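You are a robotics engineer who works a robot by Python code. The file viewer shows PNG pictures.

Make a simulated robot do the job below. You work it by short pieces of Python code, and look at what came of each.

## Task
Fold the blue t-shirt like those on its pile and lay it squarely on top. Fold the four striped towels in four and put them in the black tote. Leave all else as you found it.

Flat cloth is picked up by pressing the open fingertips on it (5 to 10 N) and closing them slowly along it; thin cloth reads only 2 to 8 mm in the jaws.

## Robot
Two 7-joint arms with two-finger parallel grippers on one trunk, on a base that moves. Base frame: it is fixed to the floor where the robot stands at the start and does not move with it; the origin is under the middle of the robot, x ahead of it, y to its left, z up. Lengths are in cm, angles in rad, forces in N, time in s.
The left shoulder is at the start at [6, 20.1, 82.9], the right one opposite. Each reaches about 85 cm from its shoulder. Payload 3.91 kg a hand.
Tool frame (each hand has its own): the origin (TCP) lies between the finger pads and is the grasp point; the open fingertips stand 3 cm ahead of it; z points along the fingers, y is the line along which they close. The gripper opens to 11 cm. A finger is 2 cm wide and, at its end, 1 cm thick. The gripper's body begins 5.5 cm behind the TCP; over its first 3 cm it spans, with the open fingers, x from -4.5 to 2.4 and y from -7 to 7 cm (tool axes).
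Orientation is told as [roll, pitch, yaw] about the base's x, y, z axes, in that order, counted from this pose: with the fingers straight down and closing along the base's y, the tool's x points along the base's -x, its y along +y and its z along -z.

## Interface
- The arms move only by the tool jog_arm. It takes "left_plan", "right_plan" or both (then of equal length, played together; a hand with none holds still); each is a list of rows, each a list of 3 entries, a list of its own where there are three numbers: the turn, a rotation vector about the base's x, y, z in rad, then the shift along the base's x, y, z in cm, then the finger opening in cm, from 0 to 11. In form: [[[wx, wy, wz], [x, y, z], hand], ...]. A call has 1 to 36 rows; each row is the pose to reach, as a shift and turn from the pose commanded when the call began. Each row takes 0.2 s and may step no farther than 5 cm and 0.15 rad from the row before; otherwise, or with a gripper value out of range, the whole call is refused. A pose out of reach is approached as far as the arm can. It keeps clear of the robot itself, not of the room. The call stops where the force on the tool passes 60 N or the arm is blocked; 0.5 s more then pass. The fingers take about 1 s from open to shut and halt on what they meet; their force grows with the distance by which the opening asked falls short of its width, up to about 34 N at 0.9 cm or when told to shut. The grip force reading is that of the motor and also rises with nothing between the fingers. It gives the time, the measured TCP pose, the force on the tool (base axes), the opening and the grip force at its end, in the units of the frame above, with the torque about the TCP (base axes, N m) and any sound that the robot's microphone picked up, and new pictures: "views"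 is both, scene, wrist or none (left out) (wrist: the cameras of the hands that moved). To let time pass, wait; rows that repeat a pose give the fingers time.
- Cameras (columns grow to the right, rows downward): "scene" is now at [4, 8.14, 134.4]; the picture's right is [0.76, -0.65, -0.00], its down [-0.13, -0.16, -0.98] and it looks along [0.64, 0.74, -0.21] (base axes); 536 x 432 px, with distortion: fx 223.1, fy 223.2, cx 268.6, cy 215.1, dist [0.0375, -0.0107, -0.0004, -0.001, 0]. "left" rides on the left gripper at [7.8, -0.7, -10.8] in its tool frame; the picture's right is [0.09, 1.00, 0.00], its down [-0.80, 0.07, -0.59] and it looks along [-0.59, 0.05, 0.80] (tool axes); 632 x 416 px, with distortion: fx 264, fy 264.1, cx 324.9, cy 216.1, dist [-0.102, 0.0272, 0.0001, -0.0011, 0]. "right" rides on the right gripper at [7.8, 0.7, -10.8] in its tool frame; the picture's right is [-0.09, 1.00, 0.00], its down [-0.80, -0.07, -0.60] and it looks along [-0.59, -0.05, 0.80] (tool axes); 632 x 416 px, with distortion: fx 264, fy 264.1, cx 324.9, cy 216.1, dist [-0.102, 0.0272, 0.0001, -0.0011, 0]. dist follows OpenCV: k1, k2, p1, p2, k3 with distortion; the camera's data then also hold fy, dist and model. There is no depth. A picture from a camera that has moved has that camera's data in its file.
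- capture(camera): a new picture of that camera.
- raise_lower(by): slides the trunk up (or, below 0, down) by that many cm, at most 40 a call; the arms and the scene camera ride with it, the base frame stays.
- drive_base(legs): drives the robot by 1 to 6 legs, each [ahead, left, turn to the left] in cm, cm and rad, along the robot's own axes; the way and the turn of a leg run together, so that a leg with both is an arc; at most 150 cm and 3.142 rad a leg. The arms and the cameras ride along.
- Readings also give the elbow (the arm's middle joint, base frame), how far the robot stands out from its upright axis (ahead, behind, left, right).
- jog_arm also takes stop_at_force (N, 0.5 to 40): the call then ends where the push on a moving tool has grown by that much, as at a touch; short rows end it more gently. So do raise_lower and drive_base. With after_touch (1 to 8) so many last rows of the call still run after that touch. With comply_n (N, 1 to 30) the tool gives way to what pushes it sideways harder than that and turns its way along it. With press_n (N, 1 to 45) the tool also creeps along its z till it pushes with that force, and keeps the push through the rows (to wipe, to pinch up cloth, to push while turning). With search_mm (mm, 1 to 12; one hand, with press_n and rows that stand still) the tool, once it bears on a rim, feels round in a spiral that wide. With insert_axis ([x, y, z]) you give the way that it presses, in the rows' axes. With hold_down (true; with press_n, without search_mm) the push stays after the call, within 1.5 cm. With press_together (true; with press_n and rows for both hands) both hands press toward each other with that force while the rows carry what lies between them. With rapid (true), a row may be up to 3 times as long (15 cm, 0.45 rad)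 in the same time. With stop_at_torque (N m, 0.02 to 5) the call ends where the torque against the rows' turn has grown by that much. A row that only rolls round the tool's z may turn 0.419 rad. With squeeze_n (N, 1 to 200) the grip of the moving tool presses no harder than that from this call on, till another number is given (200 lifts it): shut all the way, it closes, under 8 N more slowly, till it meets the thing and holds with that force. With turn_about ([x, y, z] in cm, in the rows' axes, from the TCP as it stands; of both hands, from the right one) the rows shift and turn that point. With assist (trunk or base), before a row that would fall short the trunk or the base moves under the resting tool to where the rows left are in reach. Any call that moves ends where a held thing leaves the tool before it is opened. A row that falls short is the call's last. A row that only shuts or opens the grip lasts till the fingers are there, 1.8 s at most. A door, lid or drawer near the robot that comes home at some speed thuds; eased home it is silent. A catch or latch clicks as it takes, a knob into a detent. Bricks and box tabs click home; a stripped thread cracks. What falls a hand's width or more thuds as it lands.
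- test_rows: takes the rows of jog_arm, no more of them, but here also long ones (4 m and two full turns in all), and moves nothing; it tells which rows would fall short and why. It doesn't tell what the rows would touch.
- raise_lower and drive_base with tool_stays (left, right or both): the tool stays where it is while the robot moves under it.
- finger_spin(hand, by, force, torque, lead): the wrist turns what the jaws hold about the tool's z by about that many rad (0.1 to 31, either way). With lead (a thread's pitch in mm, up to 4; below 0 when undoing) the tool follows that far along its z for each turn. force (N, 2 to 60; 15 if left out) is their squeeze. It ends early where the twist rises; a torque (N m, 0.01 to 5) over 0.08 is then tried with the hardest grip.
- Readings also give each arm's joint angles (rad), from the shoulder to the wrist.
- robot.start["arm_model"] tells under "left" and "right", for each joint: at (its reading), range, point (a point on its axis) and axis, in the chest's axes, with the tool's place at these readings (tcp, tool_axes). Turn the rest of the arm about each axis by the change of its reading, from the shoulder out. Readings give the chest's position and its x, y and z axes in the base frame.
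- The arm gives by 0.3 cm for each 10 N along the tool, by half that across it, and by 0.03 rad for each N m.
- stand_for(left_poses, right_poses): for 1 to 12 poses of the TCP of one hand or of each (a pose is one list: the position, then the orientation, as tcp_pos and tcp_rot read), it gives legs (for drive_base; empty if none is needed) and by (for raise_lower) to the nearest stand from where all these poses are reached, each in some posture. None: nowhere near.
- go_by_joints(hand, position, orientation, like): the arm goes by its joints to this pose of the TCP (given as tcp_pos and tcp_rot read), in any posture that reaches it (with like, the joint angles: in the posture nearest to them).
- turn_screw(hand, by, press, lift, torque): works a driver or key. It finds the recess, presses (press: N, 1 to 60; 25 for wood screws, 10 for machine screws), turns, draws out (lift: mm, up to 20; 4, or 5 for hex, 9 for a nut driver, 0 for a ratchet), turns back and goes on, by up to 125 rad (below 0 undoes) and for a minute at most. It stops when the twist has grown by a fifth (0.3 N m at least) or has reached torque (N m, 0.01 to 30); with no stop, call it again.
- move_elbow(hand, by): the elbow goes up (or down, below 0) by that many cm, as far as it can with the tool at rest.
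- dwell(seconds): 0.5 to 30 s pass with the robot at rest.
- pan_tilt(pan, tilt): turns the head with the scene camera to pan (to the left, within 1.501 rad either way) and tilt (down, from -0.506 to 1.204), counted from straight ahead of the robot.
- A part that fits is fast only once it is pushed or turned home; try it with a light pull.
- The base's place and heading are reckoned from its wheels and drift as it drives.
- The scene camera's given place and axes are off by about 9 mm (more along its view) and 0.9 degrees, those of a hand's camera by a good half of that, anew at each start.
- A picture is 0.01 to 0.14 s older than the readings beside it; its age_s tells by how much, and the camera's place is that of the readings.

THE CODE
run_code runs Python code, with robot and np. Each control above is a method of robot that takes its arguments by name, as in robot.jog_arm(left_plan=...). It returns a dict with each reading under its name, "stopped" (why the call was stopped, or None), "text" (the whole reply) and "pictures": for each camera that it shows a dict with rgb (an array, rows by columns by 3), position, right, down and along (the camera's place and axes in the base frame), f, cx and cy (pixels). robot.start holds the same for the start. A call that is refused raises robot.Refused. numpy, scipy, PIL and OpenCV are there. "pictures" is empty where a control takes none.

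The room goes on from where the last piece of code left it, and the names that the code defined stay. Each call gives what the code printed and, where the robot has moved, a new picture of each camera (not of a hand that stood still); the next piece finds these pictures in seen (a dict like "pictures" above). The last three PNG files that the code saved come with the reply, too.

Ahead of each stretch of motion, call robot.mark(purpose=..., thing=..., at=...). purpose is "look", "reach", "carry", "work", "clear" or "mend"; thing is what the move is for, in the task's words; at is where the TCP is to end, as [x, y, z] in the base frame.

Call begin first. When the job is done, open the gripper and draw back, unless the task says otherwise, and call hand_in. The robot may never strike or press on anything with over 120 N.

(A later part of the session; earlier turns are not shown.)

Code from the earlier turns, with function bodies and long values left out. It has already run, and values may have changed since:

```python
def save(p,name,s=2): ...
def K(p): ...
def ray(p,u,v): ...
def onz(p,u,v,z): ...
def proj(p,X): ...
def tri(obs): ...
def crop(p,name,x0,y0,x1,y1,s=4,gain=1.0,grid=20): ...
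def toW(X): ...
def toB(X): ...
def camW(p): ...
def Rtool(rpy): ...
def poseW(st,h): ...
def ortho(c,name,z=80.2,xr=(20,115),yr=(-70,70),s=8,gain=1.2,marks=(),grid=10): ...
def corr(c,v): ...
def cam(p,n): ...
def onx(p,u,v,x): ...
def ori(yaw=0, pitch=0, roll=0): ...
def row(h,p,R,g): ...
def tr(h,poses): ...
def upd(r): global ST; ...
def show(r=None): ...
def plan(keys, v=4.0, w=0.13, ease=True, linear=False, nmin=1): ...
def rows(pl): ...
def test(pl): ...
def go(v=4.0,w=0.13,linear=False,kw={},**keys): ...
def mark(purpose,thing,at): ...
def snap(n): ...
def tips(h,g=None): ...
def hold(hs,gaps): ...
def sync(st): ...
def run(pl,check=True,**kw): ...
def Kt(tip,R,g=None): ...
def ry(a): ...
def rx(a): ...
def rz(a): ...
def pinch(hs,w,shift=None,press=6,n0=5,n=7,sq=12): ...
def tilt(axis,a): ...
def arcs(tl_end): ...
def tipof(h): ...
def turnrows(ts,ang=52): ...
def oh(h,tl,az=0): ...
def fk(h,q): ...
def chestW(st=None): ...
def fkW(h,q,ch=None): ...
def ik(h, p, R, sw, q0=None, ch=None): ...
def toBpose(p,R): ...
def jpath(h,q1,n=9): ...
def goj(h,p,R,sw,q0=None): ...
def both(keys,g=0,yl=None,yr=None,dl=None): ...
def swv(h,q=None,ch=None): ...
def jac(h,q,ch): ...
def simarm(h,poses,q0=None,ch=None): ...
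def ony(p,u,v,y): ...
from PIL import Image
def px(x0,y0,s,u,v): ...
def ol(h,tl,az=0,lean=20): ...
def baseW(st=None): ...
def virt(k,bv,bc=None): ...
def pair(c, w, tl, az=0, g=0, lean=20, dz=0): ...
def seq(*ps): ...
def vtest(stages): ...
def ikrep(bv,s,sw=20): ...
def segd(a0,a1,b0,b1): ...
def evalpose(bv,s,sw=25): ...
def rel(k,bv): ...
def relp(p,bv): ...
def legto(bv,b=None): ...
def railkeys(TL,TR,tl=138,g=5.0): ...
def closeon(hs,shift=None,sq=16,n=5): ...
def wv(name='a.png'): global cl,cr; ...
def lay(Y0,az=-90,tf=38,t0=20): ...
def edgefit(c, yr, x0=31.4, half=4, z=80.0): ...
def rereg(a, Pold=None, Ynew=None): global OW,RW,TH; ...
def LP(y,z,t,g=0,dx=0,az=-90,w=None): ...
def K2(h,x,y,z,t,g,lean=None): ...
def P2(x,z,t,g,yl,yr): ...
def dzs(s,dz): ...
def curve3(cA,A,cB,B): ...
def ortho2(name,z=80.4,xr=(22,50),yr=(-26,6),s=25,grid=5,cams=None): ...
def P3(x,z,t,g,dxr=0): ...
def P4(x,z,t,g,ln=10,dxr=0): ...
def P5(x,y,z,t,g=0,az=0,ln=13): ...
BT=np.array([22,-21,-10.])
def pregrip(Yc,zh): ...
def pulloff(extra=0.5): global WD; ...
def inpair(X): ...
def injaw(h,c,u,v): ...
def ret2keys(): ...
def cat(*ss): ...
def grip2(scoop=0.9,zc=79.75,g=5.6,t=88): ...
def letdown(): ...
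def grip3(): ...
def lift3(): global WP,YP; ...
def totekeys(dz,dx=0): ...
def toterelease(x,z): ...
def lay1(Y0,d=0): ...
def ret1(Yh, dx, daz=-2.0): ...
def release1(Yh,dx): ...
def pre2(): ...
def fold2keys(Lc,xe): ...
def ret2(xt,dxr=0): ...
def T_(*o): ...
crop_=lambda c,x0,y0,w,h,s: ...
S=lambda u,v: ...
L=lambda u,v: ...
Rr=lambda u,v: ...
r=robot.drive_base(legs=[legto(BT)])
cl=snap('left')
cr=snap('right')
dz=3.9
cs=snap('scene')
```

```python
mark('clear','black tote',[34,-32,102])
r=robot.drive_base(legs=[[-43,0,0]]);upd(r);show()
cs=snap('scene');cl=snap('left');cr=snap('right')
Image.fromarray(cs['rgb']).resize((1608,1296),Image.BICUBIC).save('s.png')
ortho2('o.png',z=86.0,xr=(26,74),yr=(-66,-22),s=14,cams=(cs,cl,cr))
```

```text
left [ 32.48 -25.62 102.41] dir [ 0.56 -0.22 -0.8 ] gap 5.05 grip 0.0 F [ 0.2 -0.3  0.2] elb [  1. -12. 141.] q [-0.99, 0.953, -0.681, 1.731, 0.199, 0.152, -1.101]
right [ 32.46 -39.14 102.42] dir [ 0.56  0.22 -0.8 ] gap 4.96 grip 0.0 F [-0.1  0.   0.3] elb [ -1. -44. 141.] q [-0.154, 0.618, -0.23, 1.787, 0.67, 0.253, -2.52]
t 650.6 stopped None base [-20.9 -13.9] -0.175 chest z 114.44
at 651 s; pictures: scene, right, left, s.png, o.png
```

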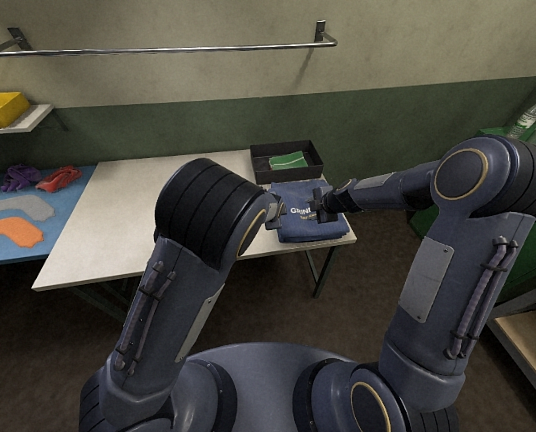

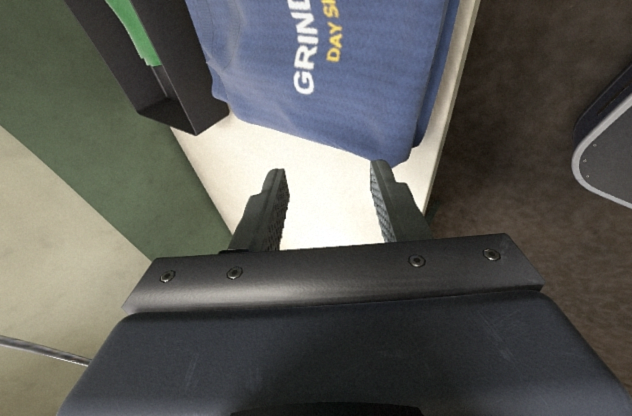

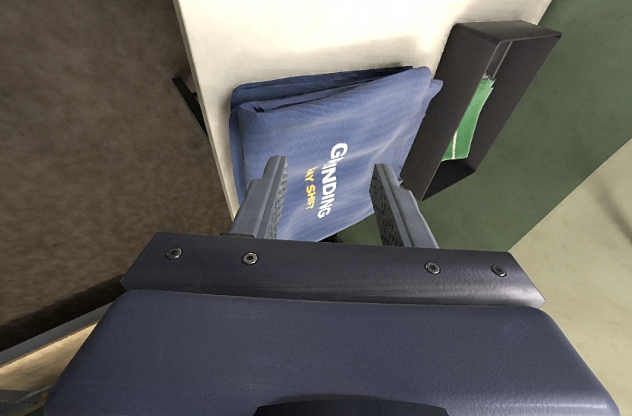

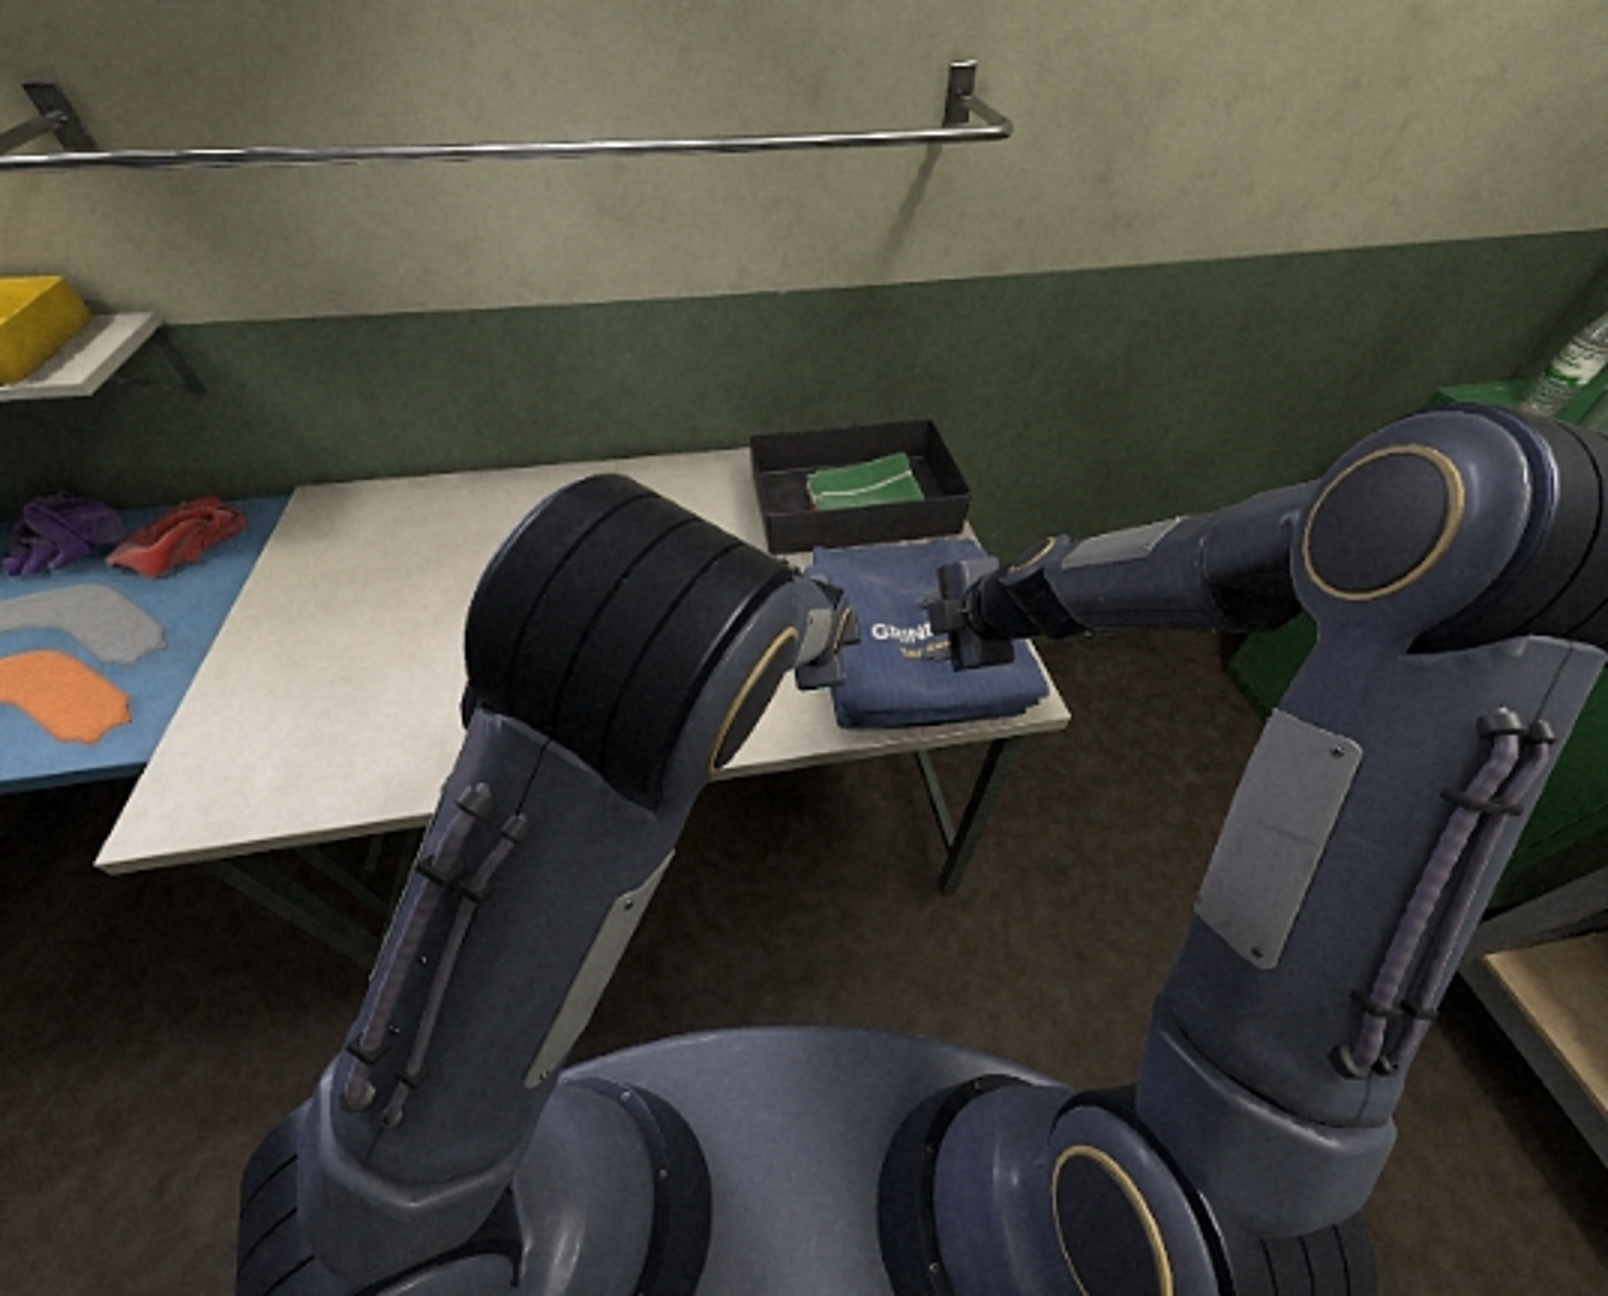

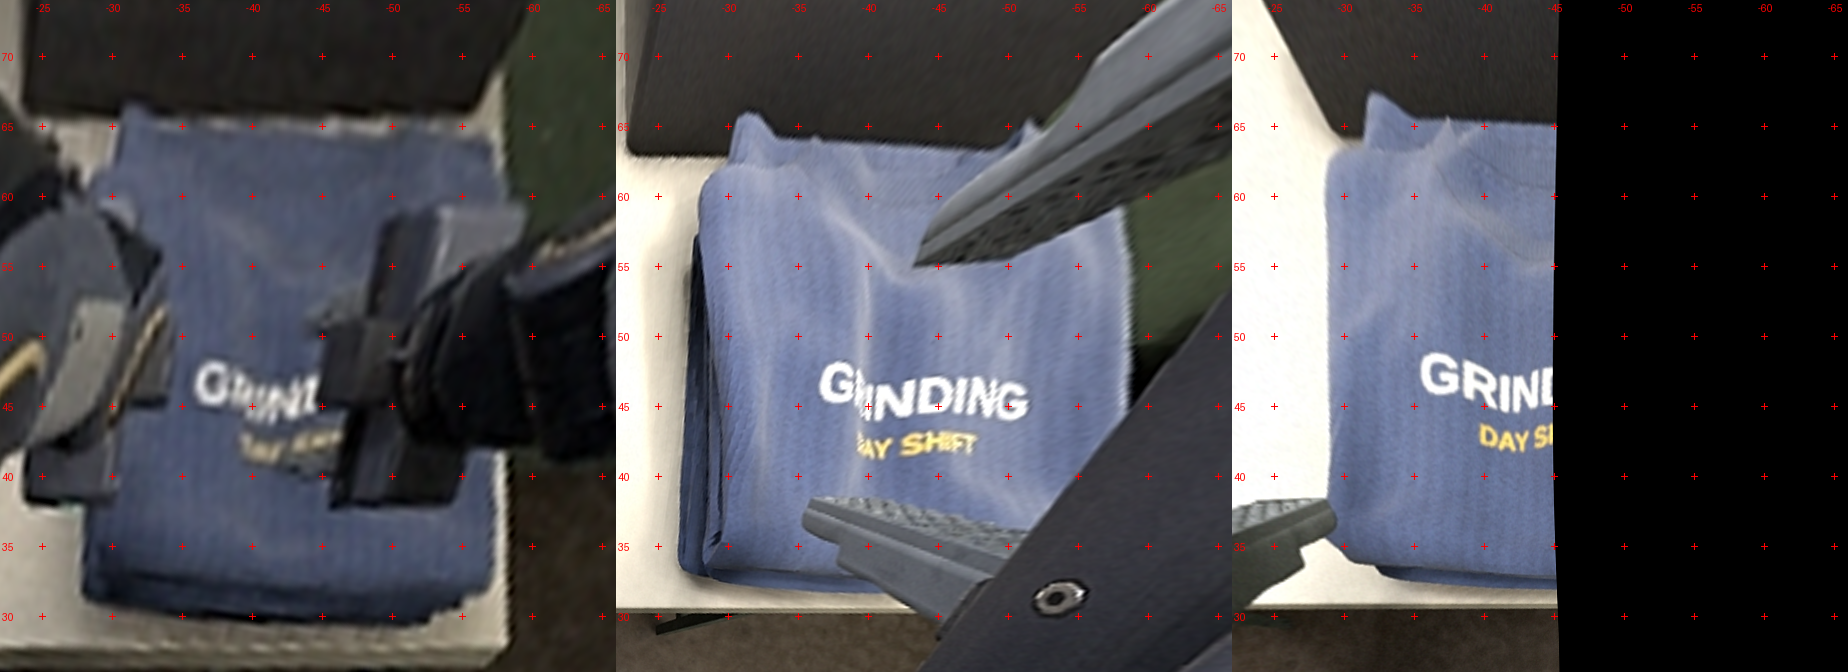

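Request:
hand_in()

```text
Handed in.
```

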